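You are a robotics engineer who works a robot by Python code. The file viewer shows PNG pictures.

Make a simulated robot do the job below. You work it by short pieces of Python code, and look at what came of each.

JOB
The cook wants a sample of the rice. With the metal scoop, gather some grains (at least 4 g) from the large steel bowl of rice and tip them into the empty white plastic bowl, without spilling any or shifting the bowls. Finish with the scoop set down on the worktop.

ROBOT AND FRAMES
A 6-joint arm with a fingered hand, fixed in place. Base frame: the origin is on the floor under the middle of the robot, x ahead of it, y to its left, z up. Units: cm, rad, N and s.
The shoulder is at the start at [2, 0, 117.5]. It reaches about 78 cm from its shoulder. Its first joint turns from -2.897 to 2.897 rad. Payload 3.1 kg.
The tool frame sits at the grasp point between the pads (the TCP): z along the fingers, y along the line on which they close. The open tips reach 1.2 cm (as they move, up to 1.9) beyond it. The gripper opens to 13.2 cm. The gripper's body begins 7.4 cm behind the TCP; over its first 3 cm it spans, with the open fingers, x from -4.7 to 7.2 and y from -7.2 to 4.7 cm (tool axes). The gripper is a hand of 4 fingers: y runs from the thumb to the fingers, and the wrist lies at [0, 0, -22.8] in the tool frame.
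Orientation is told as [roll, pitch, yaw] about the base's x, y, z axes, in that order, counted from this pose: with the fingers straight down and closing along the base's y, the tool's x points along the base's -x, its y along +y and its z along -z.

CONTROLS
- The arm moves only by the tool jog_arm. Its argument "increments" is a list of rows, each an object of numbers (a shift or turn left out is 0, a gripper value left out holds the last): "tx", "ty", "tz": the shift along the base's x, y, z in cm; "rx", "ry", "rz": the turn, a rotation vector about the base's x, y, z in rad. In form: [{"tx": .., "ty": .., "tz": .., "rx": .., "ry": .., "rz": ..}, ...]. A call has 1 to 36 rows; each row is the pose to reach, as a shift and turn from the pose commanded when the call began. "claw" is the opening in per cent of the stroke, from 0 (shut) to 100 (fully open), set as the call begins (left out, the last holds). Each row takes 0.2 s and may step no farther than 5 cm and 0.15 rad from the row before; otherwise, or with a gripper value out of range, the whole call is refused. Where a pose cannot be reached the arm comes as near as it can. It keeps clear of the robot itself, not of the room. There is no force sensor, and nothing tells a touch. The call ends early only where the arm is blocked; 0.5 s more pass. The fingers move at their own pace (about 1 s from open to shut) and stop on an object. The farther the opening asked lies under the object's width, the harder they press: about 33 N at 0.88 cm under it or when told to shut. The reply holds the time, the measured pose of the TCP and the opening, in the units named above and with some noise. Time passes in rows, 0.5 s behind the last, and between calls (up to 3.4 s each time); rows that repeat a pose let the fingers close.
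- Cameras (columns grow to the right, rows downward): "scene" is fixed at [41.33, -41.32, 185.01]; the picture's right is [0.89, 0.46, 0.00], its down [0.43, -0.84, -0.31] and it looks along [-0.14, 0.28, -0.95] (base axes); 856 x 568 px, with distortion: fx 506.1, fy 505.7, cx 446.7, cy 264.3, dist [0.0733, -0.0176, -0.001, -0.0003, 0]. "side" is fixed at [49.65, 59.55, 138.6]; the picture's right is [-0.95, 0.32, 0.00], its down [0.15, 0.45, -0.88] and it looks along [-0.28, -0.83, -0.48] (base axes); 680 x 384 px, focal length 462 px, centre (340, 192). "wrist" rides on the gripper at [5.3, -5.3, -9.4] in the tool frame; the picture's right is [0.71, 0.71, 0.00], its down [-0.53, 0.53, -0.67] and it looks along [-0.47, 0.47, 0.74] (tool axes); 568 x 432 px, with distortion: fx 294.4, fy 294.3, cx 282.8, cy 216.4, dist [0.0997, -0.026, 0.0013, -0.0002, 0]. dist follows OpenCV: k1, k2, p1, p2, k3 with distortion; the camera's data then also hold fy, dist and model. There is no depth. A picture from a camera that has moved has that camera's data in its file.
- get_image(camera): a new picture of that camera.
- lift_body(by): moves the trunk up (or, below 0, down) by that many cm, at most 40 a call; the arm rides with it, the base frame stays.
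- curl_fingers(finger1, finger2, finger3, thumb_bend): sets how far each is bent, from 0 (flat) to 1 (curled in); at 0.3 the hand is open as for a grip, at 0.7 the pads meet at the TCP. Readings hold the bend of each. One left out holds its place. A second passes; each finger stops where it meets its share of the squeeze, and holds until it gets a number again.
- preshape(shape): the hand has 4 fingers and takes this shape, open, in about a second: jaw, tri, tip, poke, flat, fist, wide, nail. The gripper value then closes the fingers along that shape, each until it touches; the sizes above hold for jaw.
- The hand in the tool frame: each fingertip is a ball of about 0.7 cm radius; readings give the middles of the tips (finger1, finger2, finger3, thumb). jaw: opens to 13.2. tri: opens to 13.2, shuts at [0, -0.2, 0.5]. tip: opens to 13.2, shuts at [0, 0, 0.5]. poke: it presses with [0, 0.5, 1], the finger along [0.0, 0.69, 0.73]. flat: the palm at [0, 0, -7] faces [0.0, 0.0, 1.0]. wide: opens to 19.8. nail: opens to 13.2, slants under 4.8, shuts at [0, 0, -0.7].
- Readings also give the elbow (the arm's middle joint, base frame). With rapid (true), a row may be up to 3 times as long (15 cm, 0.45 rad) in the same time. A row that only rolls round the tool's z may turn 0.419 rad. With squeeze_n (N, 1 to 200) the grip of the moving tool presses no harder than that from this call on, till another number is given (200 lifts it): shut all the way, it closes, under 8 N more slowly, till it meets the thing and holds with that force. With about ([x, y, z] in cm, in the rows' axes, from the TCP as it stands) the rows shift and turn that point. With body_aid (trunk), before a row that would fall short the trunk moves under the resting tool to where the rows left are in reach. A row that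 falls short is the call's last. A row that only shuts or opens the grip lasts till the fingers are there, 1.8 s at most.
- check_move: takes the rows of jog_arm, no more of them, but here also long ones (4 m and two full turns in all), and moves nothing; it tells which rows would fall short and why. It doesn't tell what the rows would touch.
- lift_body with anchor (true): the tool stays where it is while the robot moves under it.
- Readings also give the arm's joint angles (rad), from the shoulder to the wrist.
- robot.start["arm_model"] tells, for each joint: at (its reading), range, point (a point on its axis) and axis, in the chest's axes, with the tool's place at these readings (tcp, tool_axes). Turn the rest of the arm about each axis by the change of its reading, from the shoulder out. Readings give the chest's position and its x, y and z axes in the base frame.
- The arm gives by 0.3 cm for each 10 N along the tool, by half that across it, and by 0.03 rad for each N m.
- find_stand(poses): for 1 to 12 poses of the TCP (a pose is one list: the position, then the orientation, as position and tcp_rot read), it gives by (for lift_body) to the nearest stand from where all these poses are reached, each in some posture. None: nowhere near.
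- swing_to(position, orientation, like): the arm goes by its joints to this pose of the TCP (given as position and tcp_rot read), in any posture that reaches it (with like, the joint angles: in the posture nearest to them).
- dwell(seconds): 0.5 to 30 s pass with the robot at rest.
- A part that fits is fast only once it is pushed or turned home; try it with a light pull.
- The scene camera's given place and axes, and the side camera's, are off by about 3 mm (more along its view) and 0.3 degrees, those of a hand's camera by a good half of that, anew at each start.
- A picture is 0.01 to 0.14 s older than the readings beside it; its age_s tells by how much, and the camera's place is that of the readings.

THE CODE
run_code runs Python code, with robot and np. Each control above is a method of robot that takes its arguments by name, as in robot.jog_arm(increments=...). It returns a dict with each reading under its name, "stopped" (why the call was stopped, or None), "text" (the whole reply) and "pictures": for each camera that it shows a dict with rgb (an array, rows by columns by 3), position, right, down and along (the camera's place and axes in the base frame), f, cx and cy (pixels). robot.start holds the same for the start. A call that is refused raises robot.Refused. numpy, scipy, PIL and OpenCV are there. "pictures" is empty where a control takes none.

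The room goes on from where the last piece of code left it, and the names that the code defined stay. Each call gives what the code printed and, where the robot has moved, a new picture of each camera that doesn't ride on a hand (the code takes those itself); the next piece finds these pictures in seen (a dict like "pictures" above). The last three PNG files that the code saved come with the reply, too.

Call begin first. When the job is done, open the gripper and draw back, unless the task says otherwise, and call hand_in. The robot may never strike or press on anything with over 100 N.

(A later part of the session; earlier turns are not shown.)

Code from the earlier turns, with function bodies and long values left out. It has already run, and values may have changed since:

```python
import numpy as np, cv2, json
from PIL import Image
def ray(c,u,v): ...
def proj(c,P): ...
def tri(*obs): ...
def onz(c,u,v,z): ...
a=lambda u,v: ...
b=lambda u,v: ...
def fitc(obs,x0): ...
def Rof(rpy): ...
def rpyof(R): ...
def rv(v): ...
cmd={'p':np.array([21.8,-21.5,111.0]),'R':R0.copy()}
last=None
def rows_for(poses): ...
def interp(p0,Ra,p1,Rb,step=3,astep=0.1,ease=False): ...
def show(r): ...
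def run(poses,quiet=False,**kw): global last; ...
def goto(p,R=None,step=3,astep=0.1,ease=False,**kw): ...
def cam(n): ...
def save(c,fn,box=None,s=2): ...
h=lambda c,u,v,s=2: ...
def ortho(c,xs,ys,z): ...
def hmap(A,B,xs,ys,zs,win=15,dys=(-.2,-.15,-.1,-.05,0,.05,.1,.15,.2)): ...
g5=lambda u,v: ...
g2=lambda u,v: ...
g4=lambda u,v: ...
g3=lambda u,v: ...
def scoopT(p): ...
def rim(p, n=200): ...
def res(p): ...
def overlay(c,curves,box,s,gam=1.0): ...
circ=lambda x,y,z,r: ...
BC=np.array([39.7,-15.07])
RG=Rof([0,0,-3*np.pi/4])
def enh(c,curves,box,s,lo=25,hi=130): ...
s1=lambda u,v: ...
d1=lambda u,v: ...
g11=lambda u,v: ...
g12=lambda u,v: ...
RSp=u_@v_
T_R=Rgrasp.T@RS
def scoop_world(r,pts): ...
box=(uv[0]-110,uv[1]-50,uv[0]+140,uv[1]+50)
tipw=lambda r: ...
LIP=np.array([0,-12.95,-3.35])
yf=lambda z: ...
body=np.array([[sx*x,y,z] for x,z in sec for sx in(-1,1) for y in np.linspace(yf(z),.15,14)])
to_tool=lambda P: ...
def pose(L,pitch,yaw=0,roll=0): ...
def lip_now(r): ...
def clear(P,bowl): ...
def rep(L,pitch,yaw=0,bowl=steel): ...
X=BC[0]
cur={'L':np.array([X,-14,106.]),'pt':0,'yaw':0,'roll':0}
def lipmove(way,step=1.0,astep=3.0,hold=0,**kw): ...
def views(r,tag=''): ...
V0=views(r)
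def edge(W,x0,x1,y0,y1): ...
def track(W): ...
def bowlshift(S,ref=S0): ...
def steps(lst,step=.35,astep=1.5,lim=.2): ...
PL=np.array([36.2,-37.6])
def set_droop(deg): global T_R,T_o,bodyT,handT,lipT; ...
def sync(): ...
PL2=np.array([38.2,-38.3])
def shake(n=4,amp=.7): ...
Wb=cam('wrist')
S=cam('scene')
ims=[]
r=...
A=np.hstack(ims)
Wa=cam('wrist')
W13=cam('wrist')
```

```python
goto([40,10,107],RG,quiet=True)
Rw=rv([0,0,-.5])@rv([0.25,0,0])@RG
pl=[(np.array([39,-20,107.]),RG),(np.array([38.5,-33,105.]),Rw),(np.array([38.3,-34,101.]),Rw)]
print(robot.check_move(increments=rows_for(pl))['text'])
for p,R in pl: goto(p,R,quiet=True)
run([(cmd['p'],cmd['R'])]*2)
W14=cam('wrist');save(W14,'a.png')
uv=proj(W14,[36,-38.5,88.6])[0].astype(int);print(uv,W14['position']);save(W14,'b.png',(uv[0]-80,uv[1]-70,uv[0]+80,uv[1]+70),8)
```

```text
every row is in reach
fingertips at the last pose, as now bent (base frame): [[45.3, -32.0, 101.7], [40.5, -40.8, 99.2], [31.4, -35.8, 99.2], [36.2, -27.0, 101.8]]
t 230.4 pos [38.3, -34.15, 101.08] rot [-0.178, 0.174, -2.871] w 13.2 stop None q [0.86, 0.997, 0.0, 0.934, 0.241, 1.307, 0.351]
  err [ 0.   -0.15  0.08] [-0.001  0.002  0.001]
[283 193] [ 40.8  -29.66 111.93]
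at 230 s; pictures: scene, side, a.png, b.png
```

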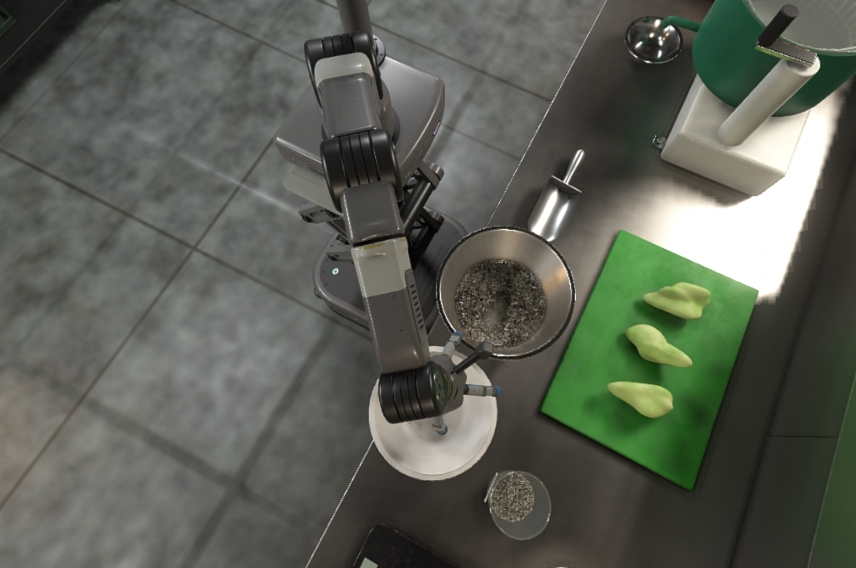

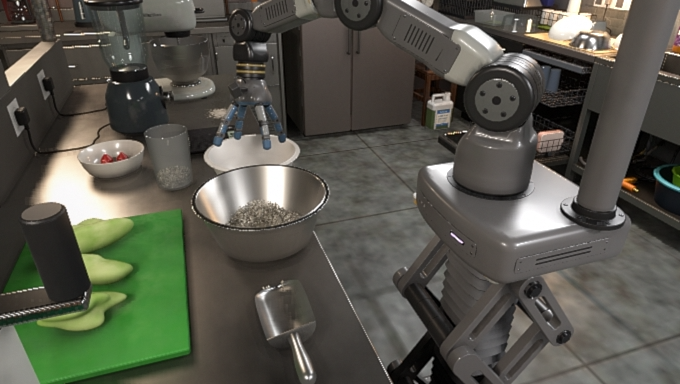

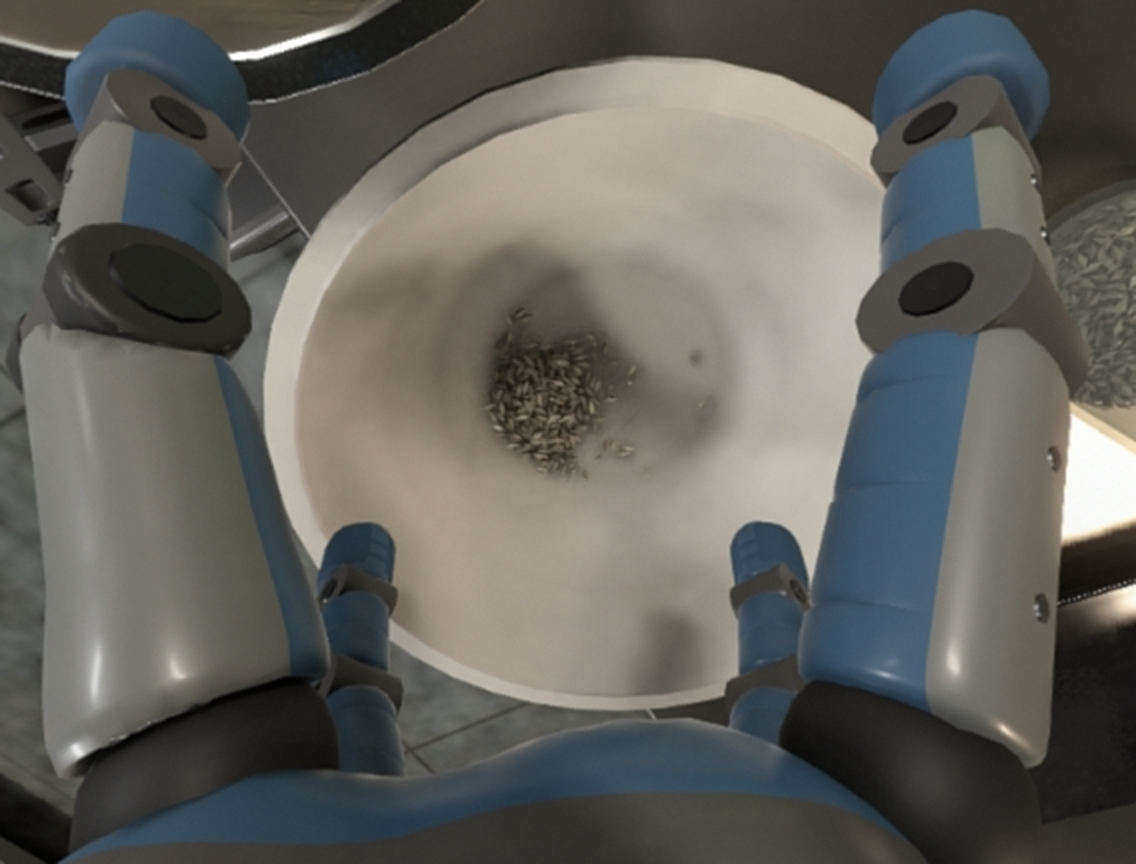

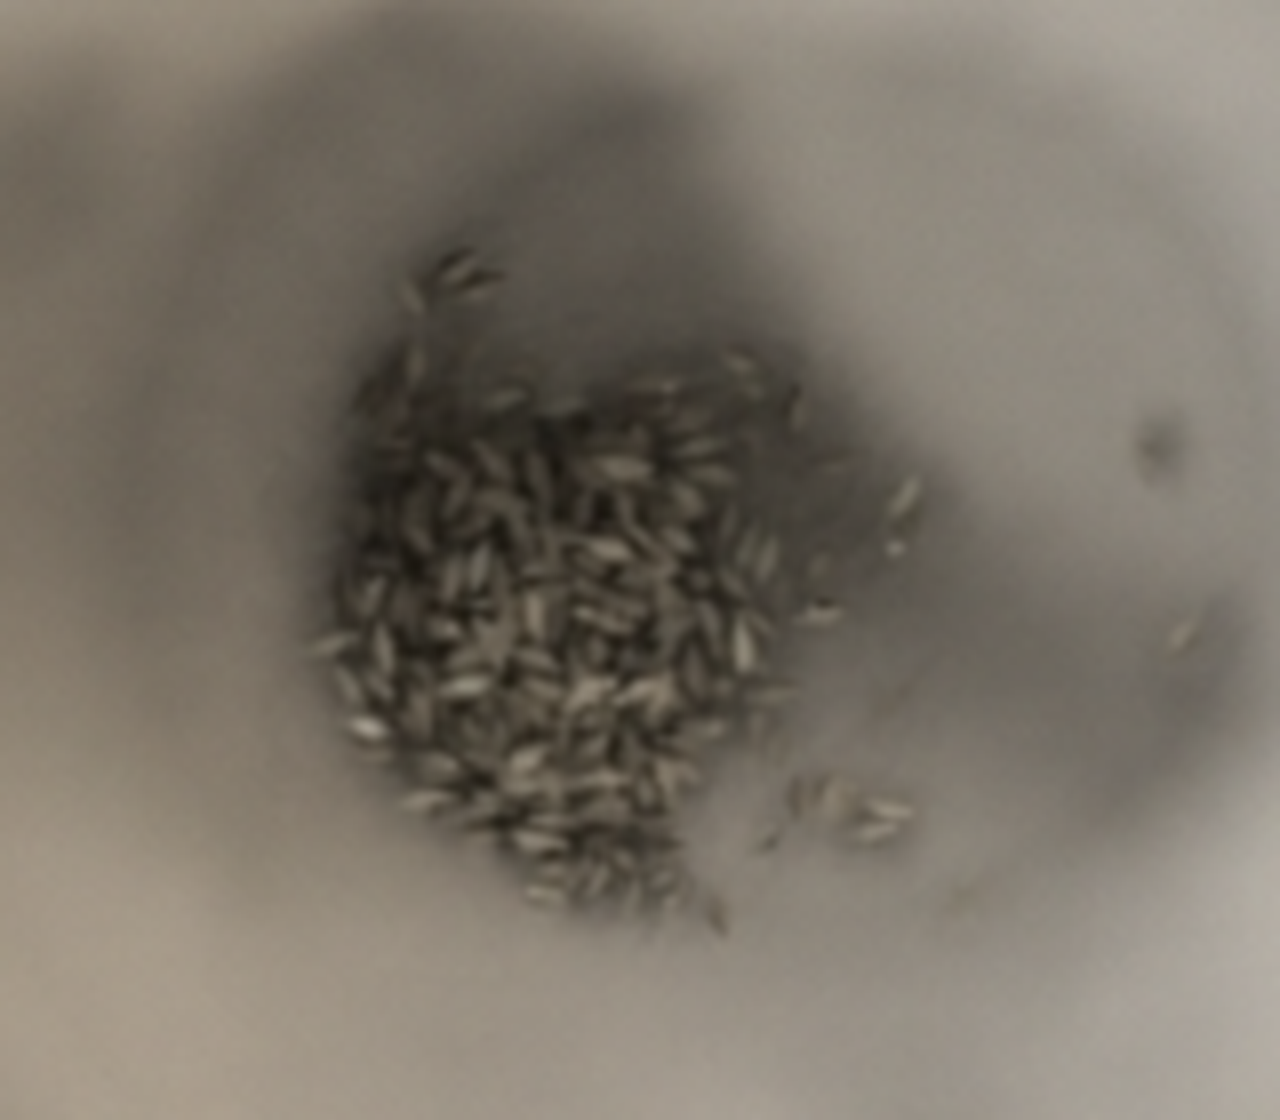

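```python
S2=cam('scene');D2=cam('side')
goto([38.5,-33,106],Rw,quiet=True);goto([40,-5,108],RG,quiet=True);goto([41,17,102],RG,quiet=True);run([(cmd['p'],cmd['R'])]*2)
W15=cam('wrist');save(W15,'a.png',(200,0,370,280),4)
A=np.array(Image.fromarray(S2['rgb']).crop((500,130,640,270)).resize((840,840),Image.LANCZOS))
B=np.array(Image.fromarray(D2['rgb']).crop((220,244,360,384)).resize((840,840),Image.LANCZOS))
Image.fromarray(np.hstack([A,B])).save('b.png')
```

```text
t 237.4 pos [40.99, 16.91, 102.03] rot [0.004, -0.002, -2.354] w 13.2 stop None q [-0.41, 0.611, 0.0, 1.587, -0.002, 0.944, 1.196]
  err [-0.01 -0.09  0.03] [-0.004 -0.001  0.002]
at 237 s; pictures: scene, side, a.png, b.png
```

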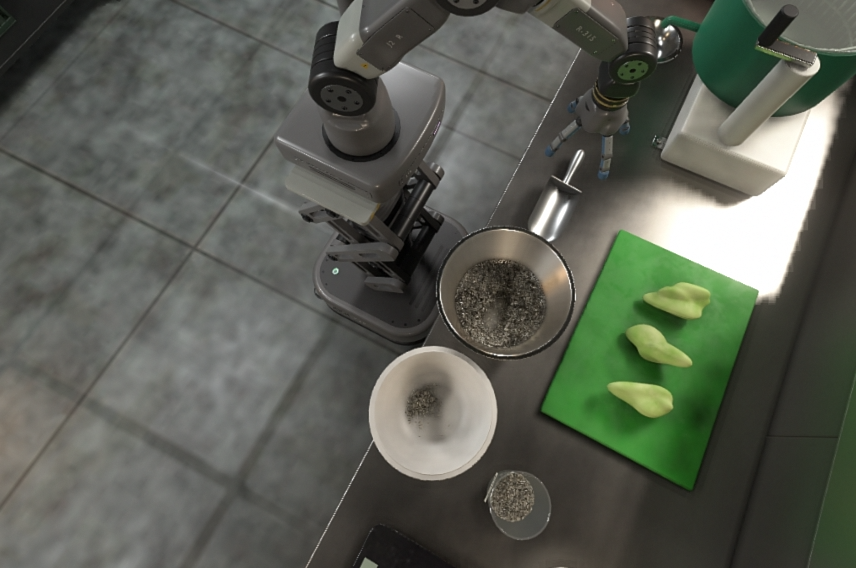

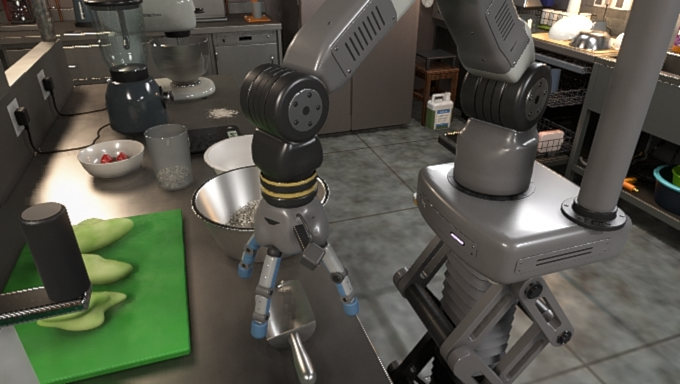

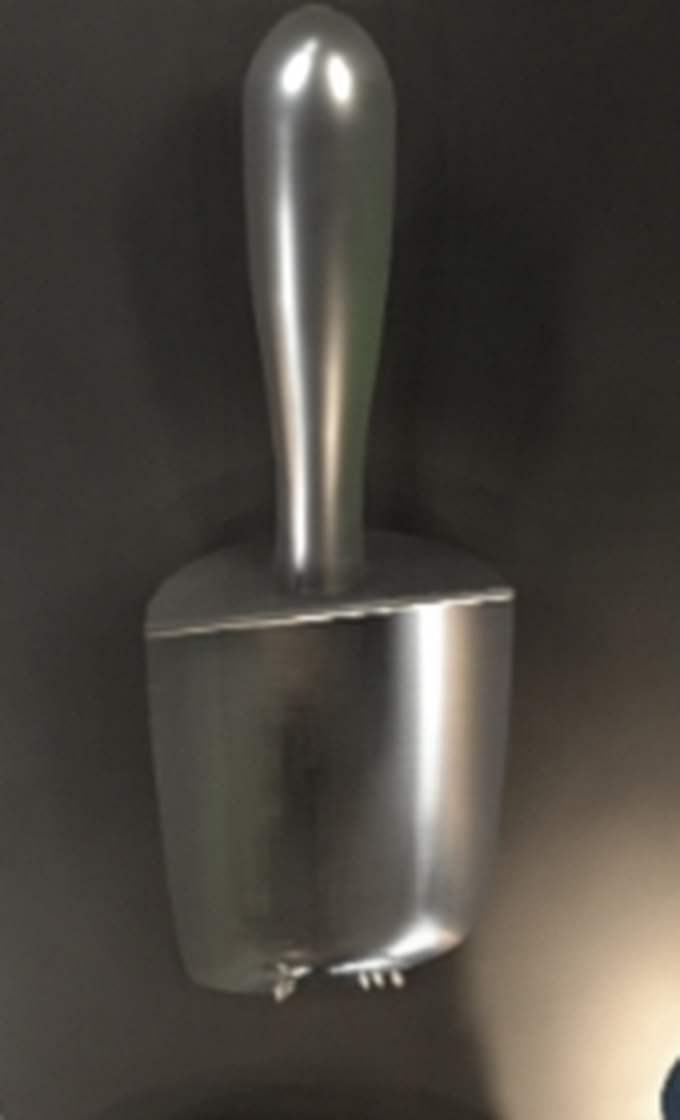

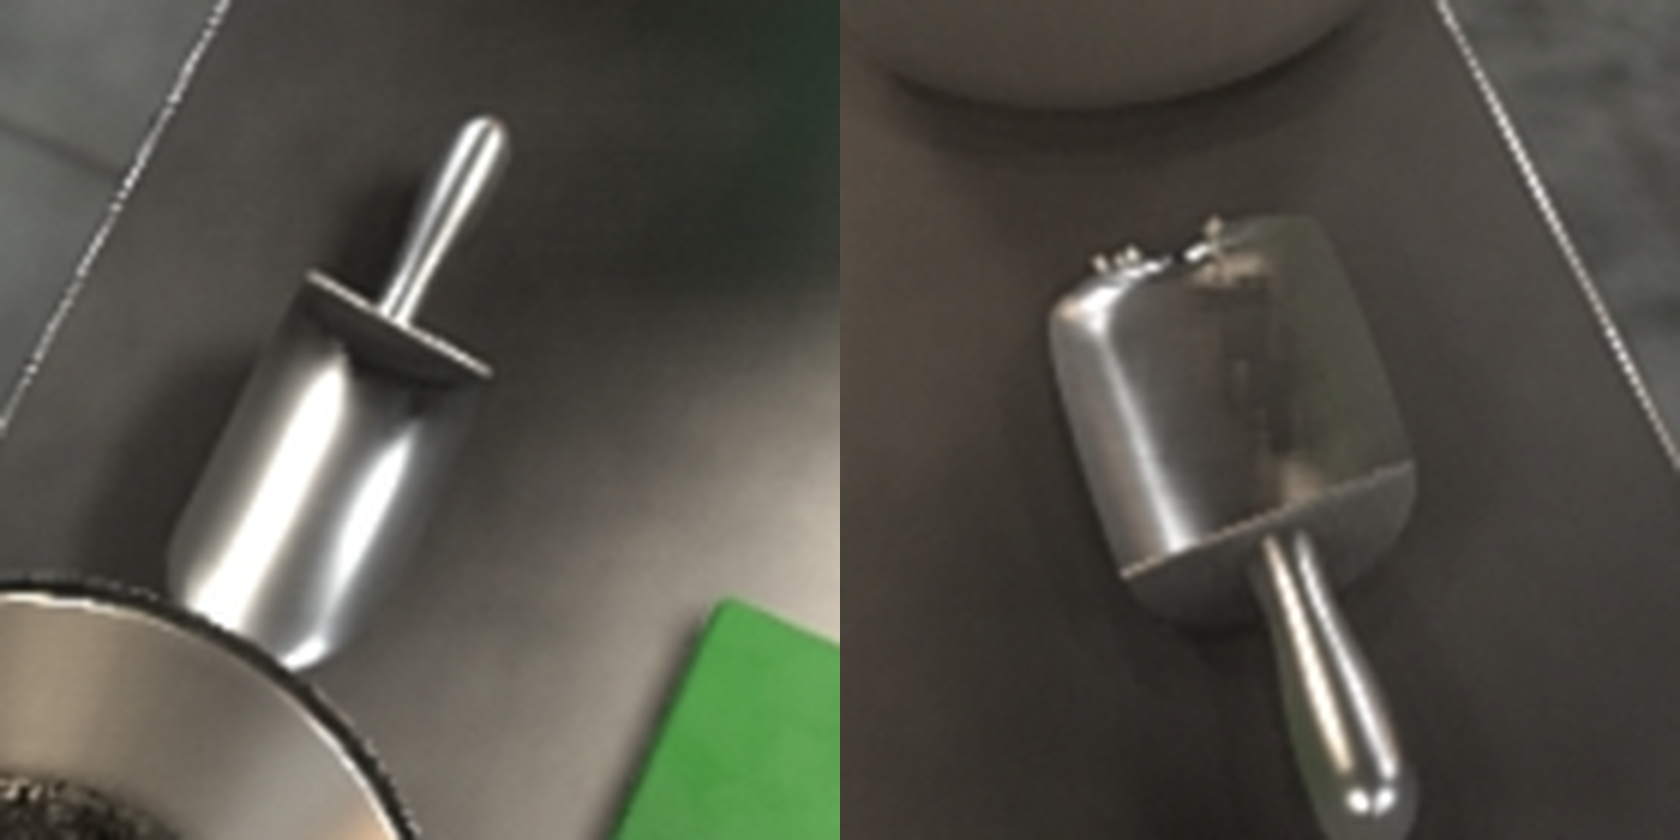

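```python
s2=lambda u,v:(S2,500+(u+.5)/6-.5,130+(v+.5)/6-.5)
d2=lambda u,v:(D2,220+(u-840+.5)/6-.5,244+(v+.5)/6-.5)
g15=lambda u,v:(W15,200+(u+.5)/4-.5,(v+.5)/4-.5)
g13=lambda u,v:(W13,200+(u+.5)/4-.5,(v+.5)/4-.5)
cm,e1=tri(s2(307,272),d2(1414,463),g15(146,636),g13(133,614))
cp,e2=tri(s2(492,376),d2(1120,576),g15(514,594),g13(528,572))
en,e3=tri(s2(484,141),d2(1366,800),g15(319,85))
print(cm,e1,cp,e2,en,e3)
OS=(cm+cp)/2;ex=cp-cm;ex/=np.linalg.norm(ex);ey=np.array([-ex[1],ex[0],0]);ey/=np.linalg.norm(ey)
print('yaw from wall',np.degrees(np.arctan2(-ey[0],ey[1])),'roll',np.degrees(np.arcsin(-ex[2])))
RS=np.c_[ex,ey,np.cross(ex,ey)];print('end in scoop',RS.T@(en-OS),OS)
lk=onz(*g15(318,972),88.5);print('lip keel',lk,RS.T@(lk-OS))
dv=en-lk;print('yaw from ends',np.degrees(np.arctan2(-dv[0],dv[1])))
```

```text
[37.55 12.95 92.  ] [0.12, 0.15, 0.02, 0.08] [44.59 12.99 90.61] [0.03, 0.1, 0.08, 0.07] [40.89 21.09 90.96] [0.1, 0.17, 0.16]
yaw from wall 0.32554069865930557 roll 11.168827243724808
end in scoop [-0.06449952  8.12089164 -0.36439499] [41.07  12.97  91.305]
lip keel [40.66 -0.03 88.5 ] [  0.0686383  -12.99746066  -2.8455984 ]
yaw from ends -0.6239350555803582
at 237 s; pictures: none, as the robot has not moved
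```

```python
OS=np.array([41.05,12.97,91.38]);RS=rv([0,0,np.radians(.2)])@rv([0,np.radians(10.3),0])
G=OS+RS@np.array([-.03,4.1,-.88]);RGr=RS@rv([np.radians(3),0,0])@RG;zt=RGr[:,2];print(G)
goto(G-zt*4.5,RGr,step=1.5,claw=44,quiet=True);run([(cmd['p'],cmd['R'])]*2)
W=cam('wrist');Image.fromarray(overlay(W,[(OS+body[::14]@RS.T,(255,255,0)),(OS+np.array([[-3.5,0,0],[3.5,0,0],[0,8,-.5],[0,4,-1]])@RS.T,(255,0,0))],(100,0,468,380),3)).save('a.png')
```

```text
[40.84882697 17.06932275 90.51954523]
t 239.5 pos [41.62, 16.75, 94.98] rot [-0.162, -0.092, -2.348] w 5.74 stop None q [-0.342, 0.887, 0.0, 1.382, 0.126, 1.03, 1.054]
  err [-0.03 -0.09  0.04] [-0.003 -0.     0.002]
at 240 s; pictures: scene, side, a.png
```

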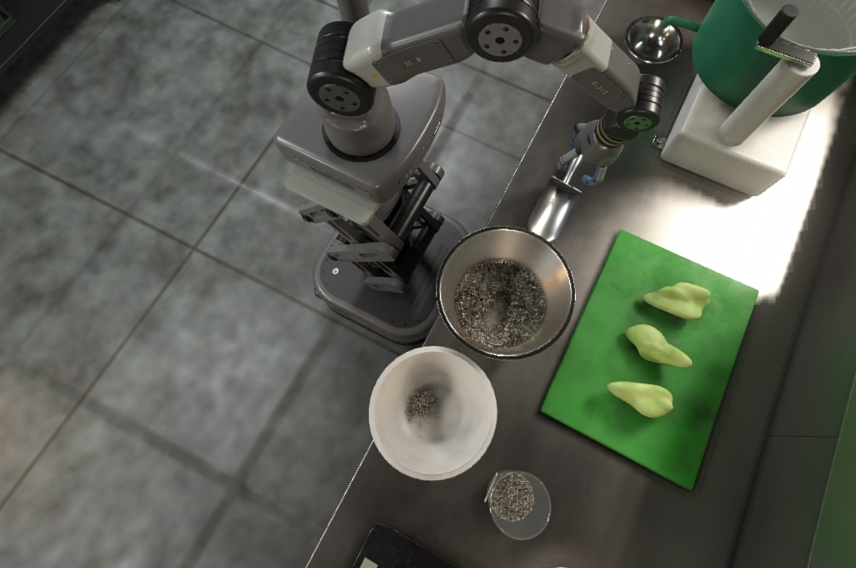

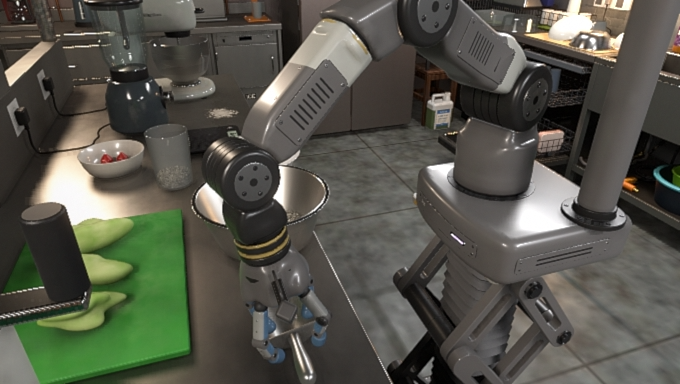

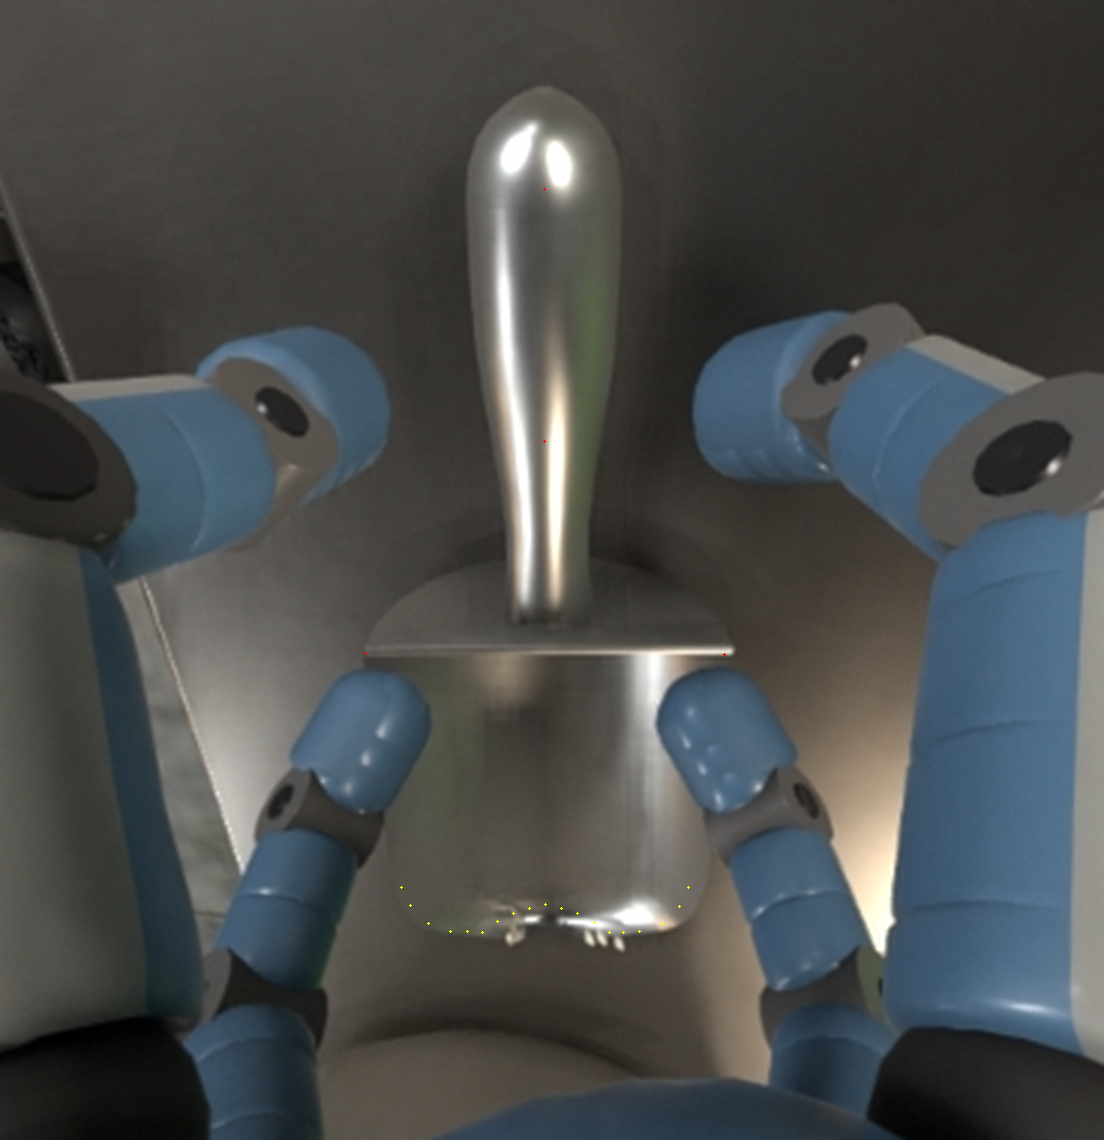

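```python
goto(G,RGr,step=1.0)
Wa=cam('wrist')
run([(cmd['p'],cmd['R'])]*4,claw=28,quiet=True)
rg=run([(cmd['p'],cmd['R'])]*6,claw=0)
print(last['fingertips'],last['bend'])
Wb=cam('wrist')
T_R0=RGr.T@RS;T_o0=RGr.T@(OS-G);set_droop(0)
cur.update(yaw=.2,roll=10.3);sync();cur['pt']=0
lipmove([([40.5,.8,92],0,0,10.3)],step=.6,hold=2)
Wc=cam('wrist');print(last['fingertips'])
A=np.hstack([overlay(W,[],(190,40,380,380),2.6,.8) for W in (Wa,Wb,Wc)])
for y in (70,290,360): A[int((y-40+.5)*2.6),::3]=(255,0,0)
Image.fromarray(A).save('a.png')
```

```text
t 240.9 pos [40.81, 17.1, 90.52] rot [-0.164, -0.094, -2.348] w 5.79 stop None q [-0.354, 0.969, 0.0, 1.414, 0.138, 0.918, 1.047]
  err [-0.04  0.03  0.  ] [-0.003  0.003  0.002]
t 244.8 pos [40.83, 17.07, 90.53] rot [-0.165, -0.092, -2.348] w 3.86 stop None q [-0.354, 0.967, 0.0, 1.414, 0.138, 0.916, 1.045]
  err [-0.02  0.    0.01] [-0.001  0.002  0.002]
[[1.84, -0.02, 0.14], [-0.01, 1.56, 0.09], [-1.69, -0.03, 0.13], [0.02, -2.13, 0.25]] [0.65, 0.67, 0.66, 0.59]
t 247.1 lip [40.54  0.82 92.01] -0.0 aim [40.5  0.8 92. ] 0 w 3.86 trunk 117.55
[[1.84, -0.02, 0.14], [-0.01, 1.56, 0.09], [-1.69, -0.03, 0.13], [0.02, -2.13, 0.25]]
at 247 s; pictures: scene, side, a.png
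```

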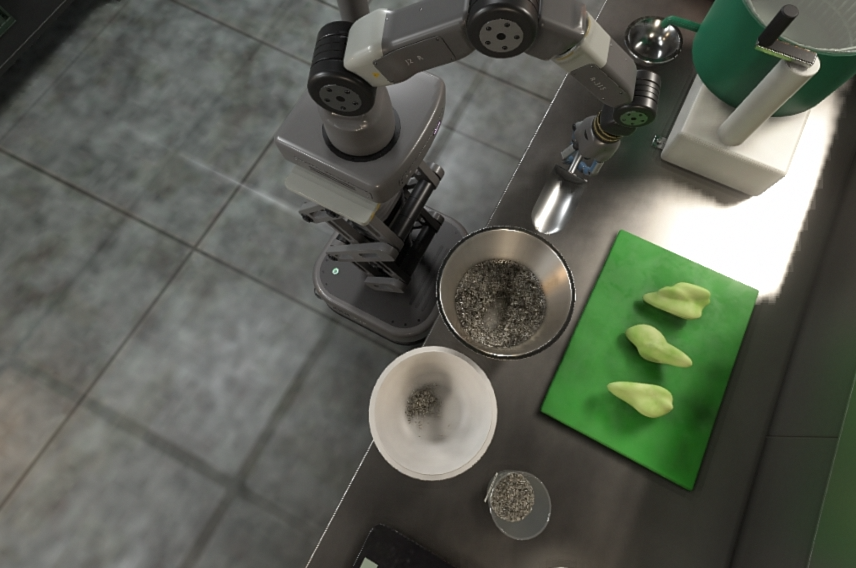

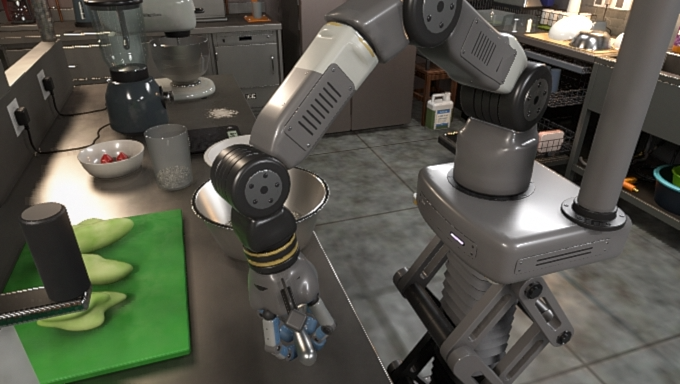

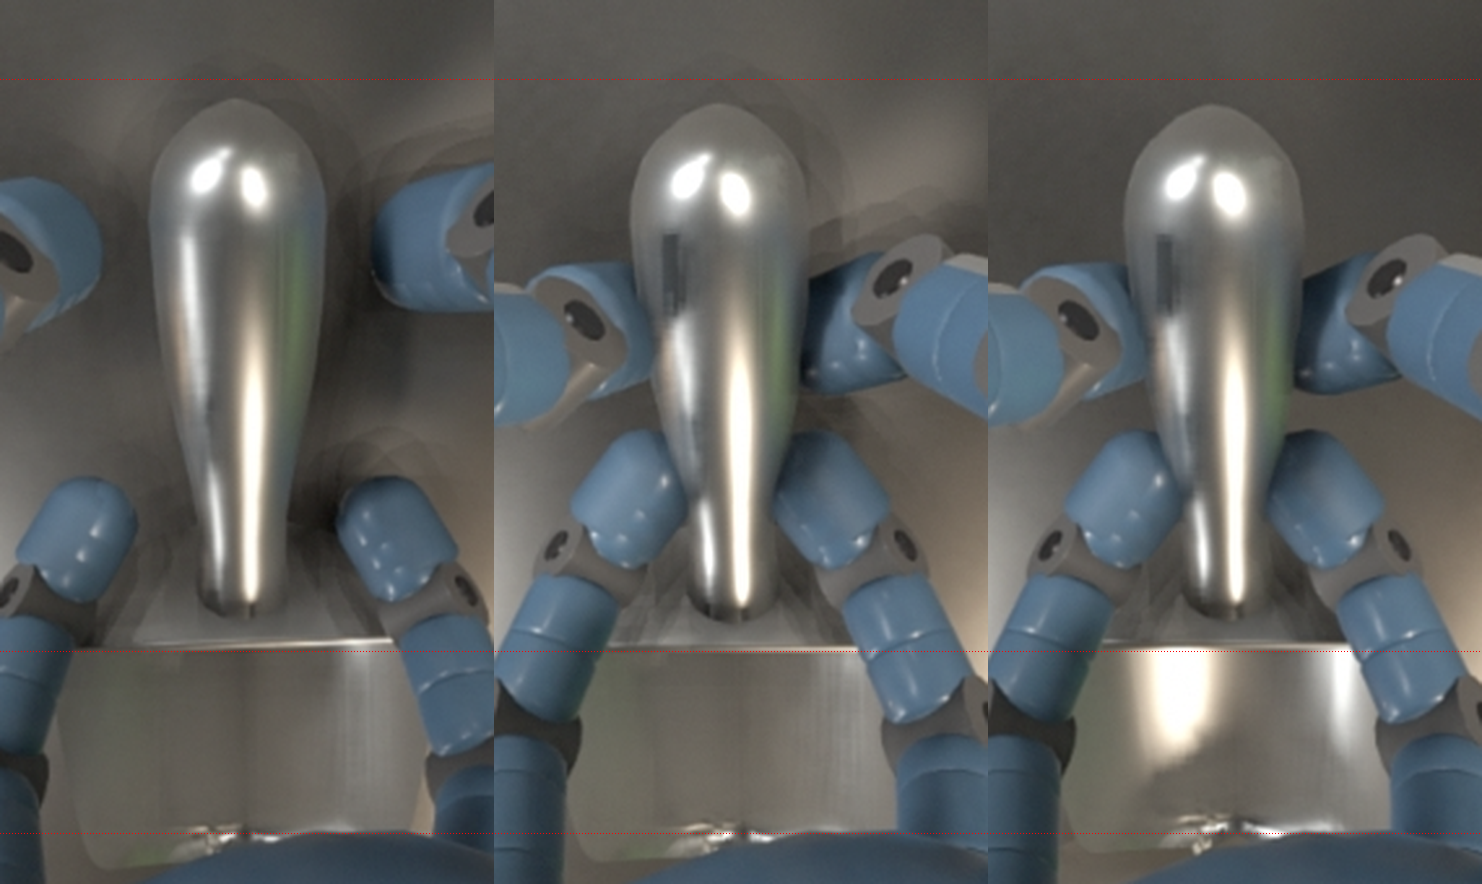

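```python
lipmove([([40.5,1,106],0,0,0)],step=1.5)
goto([30,20,116.],RSp@T_R.T,quiet=True,ease=True)
P3=run([(cmd['p'],cmd['R'])]*3)
Dq=cam('side');Sq=cam('scene');Wd=cam('wrist')
outline=np.vstack([np.c_[np.zeros(27),-np.linspace(0,12.95,27),np.full(27,-3.35)],body[::14]])
A=overlay(Dq,[(scoop_world(P3,outline),(255,0,0)),(tipw(P3),(255,255,0))],box,6,.7)
Image.fromarray(A).save('a.png')
print('lip px',((proj(Dq,scoop_world(P3,np.array([LIP,[0,0,-3.35]])))-box[:2]+.5)*6-.5).round(),'tips',((proj(Dq,tipw(P3))-box[:2]+.5)*6-.5).round())
A=np.hstack([overlay(W,[],(190,40,380,380),2.6,.8) for W in (Wc,Wd)]+[overlay(Wd,[(scoop_world(P3,outline),(255,0,0))],(190,40,380,380),2.6,.8)])
Image.fromarray(A).save('b.png')
```

```text
t 249.6 lip [ 40.51   1.11 106.08] 0.1 aim [ 40.5   1.  106. ] 0 w 3.84 trunk 117.55
t 255.4 pos [29.98, 19.96, 116.09] rot [0.332, 0.38, -1.036] w 3.83 stop None q [-0.347, -0.068, 0.0, 2.101, 0.545, 0.902, -0.421]
  err [-0.02 -0.04  0.09] [-0.002  0.003 -0.004]
lip px [[166. 403.]
 [893. 404.]] tips [[1209.  267.]
 [1068.  272.]
 [1052.  277.]
 [1198.  276.]]
at 255 s; pictures: scene, side, a.png, b.png
```

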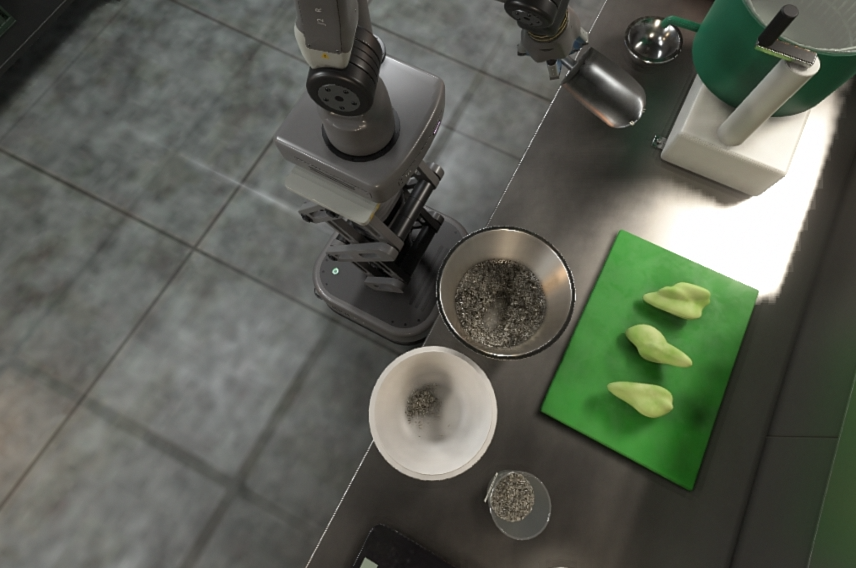

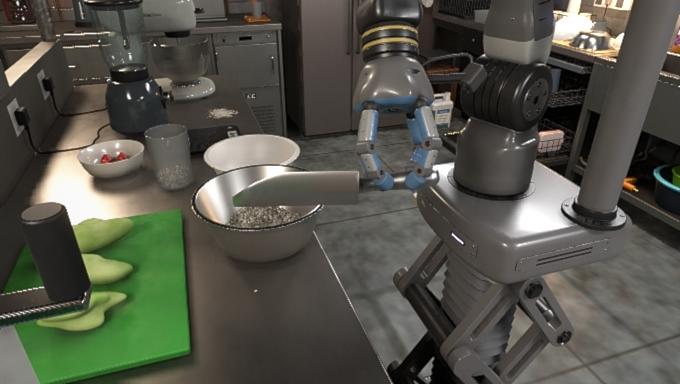

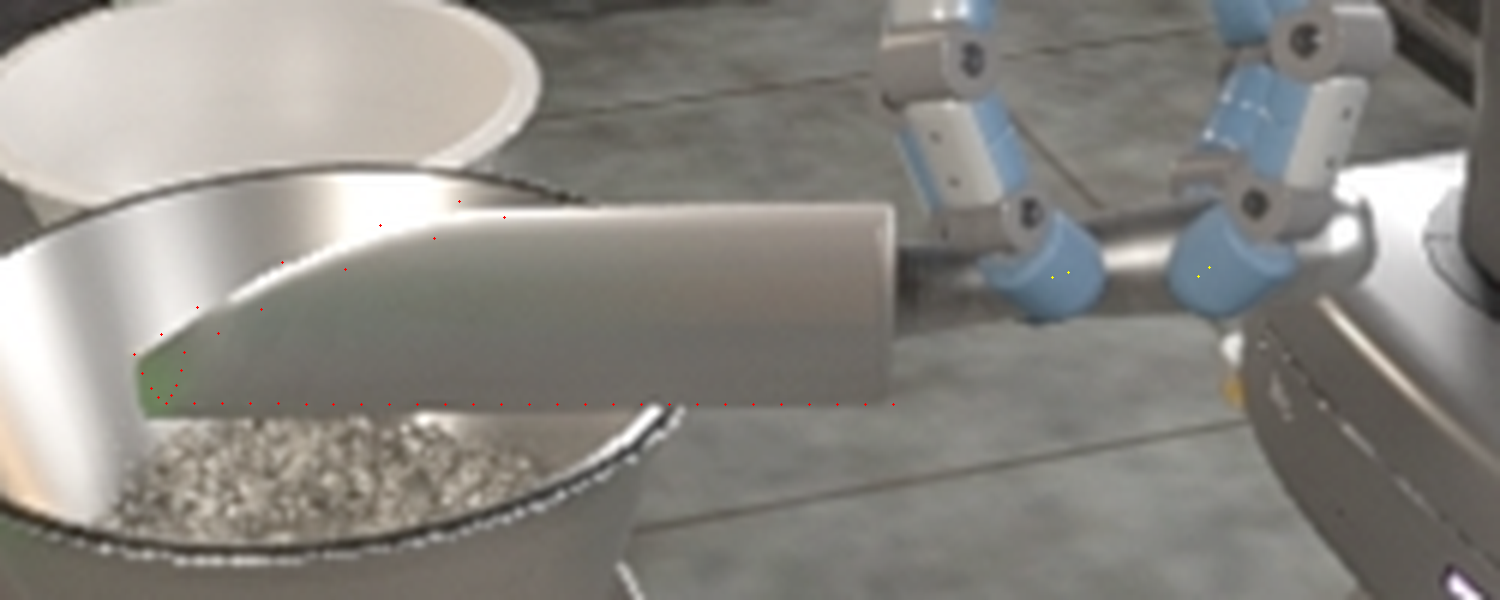

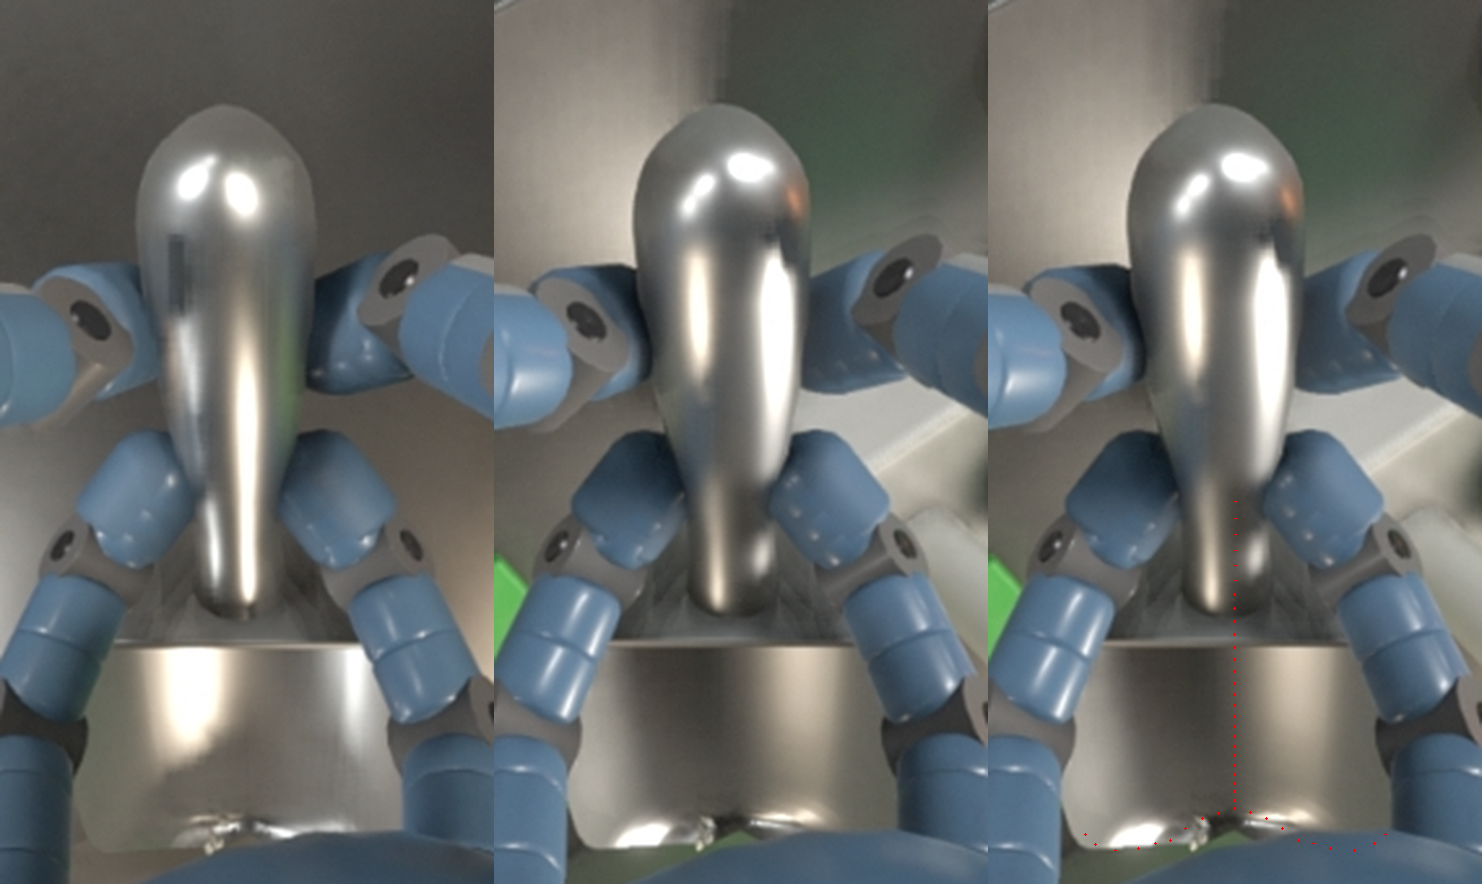

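```python
T_o0=T_o0+T_R0@np.array([.05,-.35,0]);set_droop(1.0)
print('lip px',((proj(Dq,scoop_world(P3,np.array([LIP,[0,0,-3.35]])))-box[:2]+.5)*6-.5).round())
print('speck',onz(Dq,255.5,290.5,88.1))
YW=28;dirv=rv([0,0,np.radians(YW)])@np.array([0,-1.,0])
Ld=lambda d,z:[BC[0]+d*dirv[0],BC[1]+d*dirv[1],z]
dig2=[(-1.9,91,48),(-1.7,89.5,48),(-.6,88.95,44),(.4,88.8,41),(1.6,88.7,37.5),(2.9,88.65,34),(4.2,88.65,31),(5.5,88.65,29),(6.4,88.75,27.5),(7.1,89.05,26),(7.65,89.45,24.5),(8.0,89.9,23),(8.25,90.5,21),(8.5,91.2,19),(8.75,92,16.5),(9.05,93,13.5),(9.4,94.2,10),(9.7,95.5,6),(10,96.8,2.5),(9.4,98,0),(8,100,-4),(6,105,-18),(4,109,-30)]
for d,z,pt in dig2: print(d,z,pt,np.array(rep(Ld(d,z),pt,YW)))
pl=[pose(Ld(-1,107),0,YW),pose(Ld(-1.9,100),48,YW)]+[pose(Ld(d,z),pt,YW) for d,z,pt in dig2]
print(robot.check_move(increments=rows_for(pl))['text'])
```

```text
lip px [[148. 422.]
 [876. 409.]]
speck [44.13 -0.62 88.1 ]
-1.9 91 48 [2.7  2.14 4.32]
-1.7 89.5 48 [1.2  1.26 3.17]
-0.6 88.95 44 [0.65 1.13 2.49]
0.4 88.8 41 [0.5  1.47 1.84]
1.6 88.7 37.5 [0.4  1.95 1.36]
2.9 88.65 34 [0.35 2.57 1.25]
4.2 88.65 31 [0.35 2.94 1.02]
5.5 88.65 29 [0.35 2.79 0.98]
6.4 88.75 27.5 [0.44 2.78 1.28]
7.1 89.05 26 [0.38 2.96 1.39]
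7.65 89.45 24.5 [0.48 3.24 1.46]
8.0 89.9 23 [0.48 3.57 1.49]
8.25 90.5 21 [0.44 4.01 1.41]
8.5 91.2 19 [0.42 4.51 1.42]
8.75 92 16.5 [0.43 4.63 1.34]
9.05 93 13.5 [0.46 4.78 1.29]
9.4 94.2 10 [0.5  4.95 1.28]
9.7 95.5 6 [0.63 5.17 1.18]
10 96.8 2.5 [0.74 5.38 1.24]
9.4 98 0 [1.68 6.27 1.36]
8 100 -4 [3.69 5.95 1.72]
6 105 -18 [8.55 5.5  2.05]
4 109 -30 [12.85  5.73  2.44]
every row is in reach
fingertips at the last pose, as now bent (base frame): [[34.5, -2.6, 101.6], [35.3, -4.6, 102.9], [33.3, -5.8, 102.9], [31.9, -3.9, 101.6]]
at 255 s; pictures: scene, side
```

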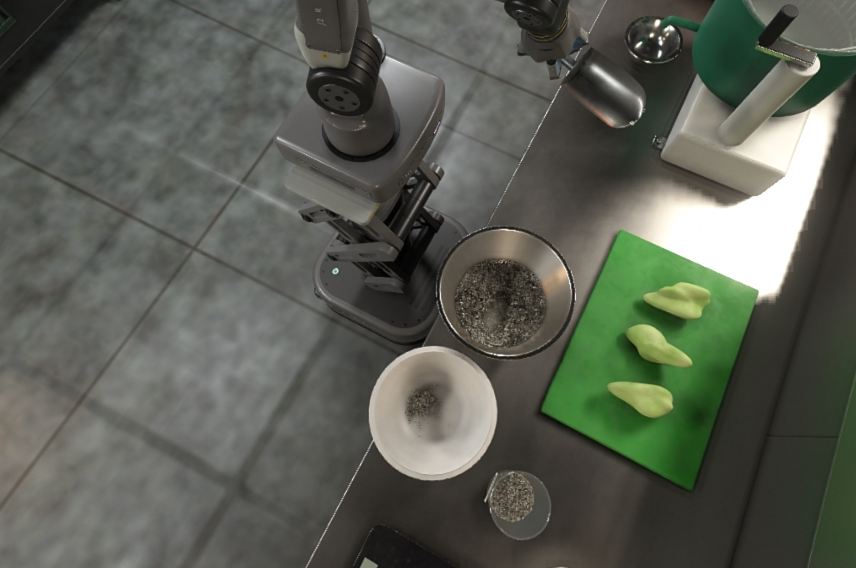

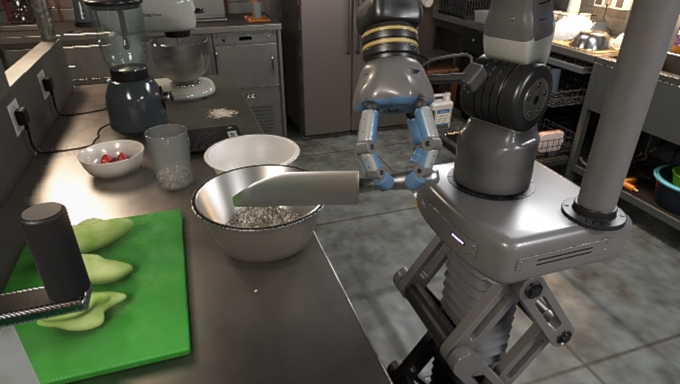

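```python
goto(*pose(Ld(-1,107),0,YW),quiet=True,ease=True)
cur.update(L=np.array(Ld(-1,107)),pt=0,yaw=YW,roll=0)
lipmove([(Ld(-1.9,100),48)],step=2,astep=5)
lipmove([(Ld(-1.9,91),48)],step=1.2,hold=1)
def go2(lst,step=.35,astep=1.5):
    ims=[]
    for grp in lst:
        r=lipmove([(Ld(d,z),pt) for d,z,pt in grp],step=step,astep=astep);W=cam('wrist');bs_=bowlshift(cam('scene'));print(edge(W,268,296,280,296),bs_)
        im=overlay(W,[],(200,270,370,380),4,.7);im[int((287.5-270+.5)*4),::6]=(255,0,0);ims.append(im)
        if np.hypot(*bs_[0])>.2: print('halt');break
    while len(ims)%2: ims.append(ims[-1]*0)
    Image.fromarray(np.vstack([np.hstack(ims[i:i+2]) for i in range(0,len(ims),2)])).save('c.png')
    save(cam('scene'),'b.png',(435,225,580,365),7)
go2([dig2[0:1],dig2[1:4],dig2[4:6],dig2[6:8]])
```

```text
t 262.3 lip [ 38.9  -13.35  99.97] 48.0 aim [ 38.80800403 -13.39239957 100.        ] 48 w 3.81 trunk 117.48
t 264.6 lip [ 38.84 -13.26  90.93] 48.1 aim [ 38.80800403 -13.39239957  91.        ] 48 w 3.79 trunk 117.48
t 265.3 lip [ 38.86 -13.29  90.96] 48.0 aim [ 38.80800403 -13.39239957  91.        ] 48 w 3.79 trunk 117.48
285.43 [(0.0, 0.0), (0.0, 0.0)]
t 268.2 lip [ 39.9  -15.38  88.76] 41.1 aim [ 39.88778863 -15.42317904  88.8       ] 41 w 3.79 trunk 117.48
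284.71 [(0.0, 0.0), (0.0, 0.0)]
t 270.4 lip [ 41.08 -17.82  88.7 ] 33.9 aim [ 41.06146753 -17.63054802  88.65      ] 34 w 3.79 trunk 117.48
284.65 [(0.0, 0.0), (0.0, 0.0)]
t 273.5 lip [ 42.31 -19.9   88.73] 29.2 aim [ 42.2820936  -19.92621176  88.65      ] 29 w 3.78 trunk 117.48
284.5 [(0.0, 0.0), (0.0, 0.0)]
at 275 s; pictures: scene, side, c.png, b.png
```

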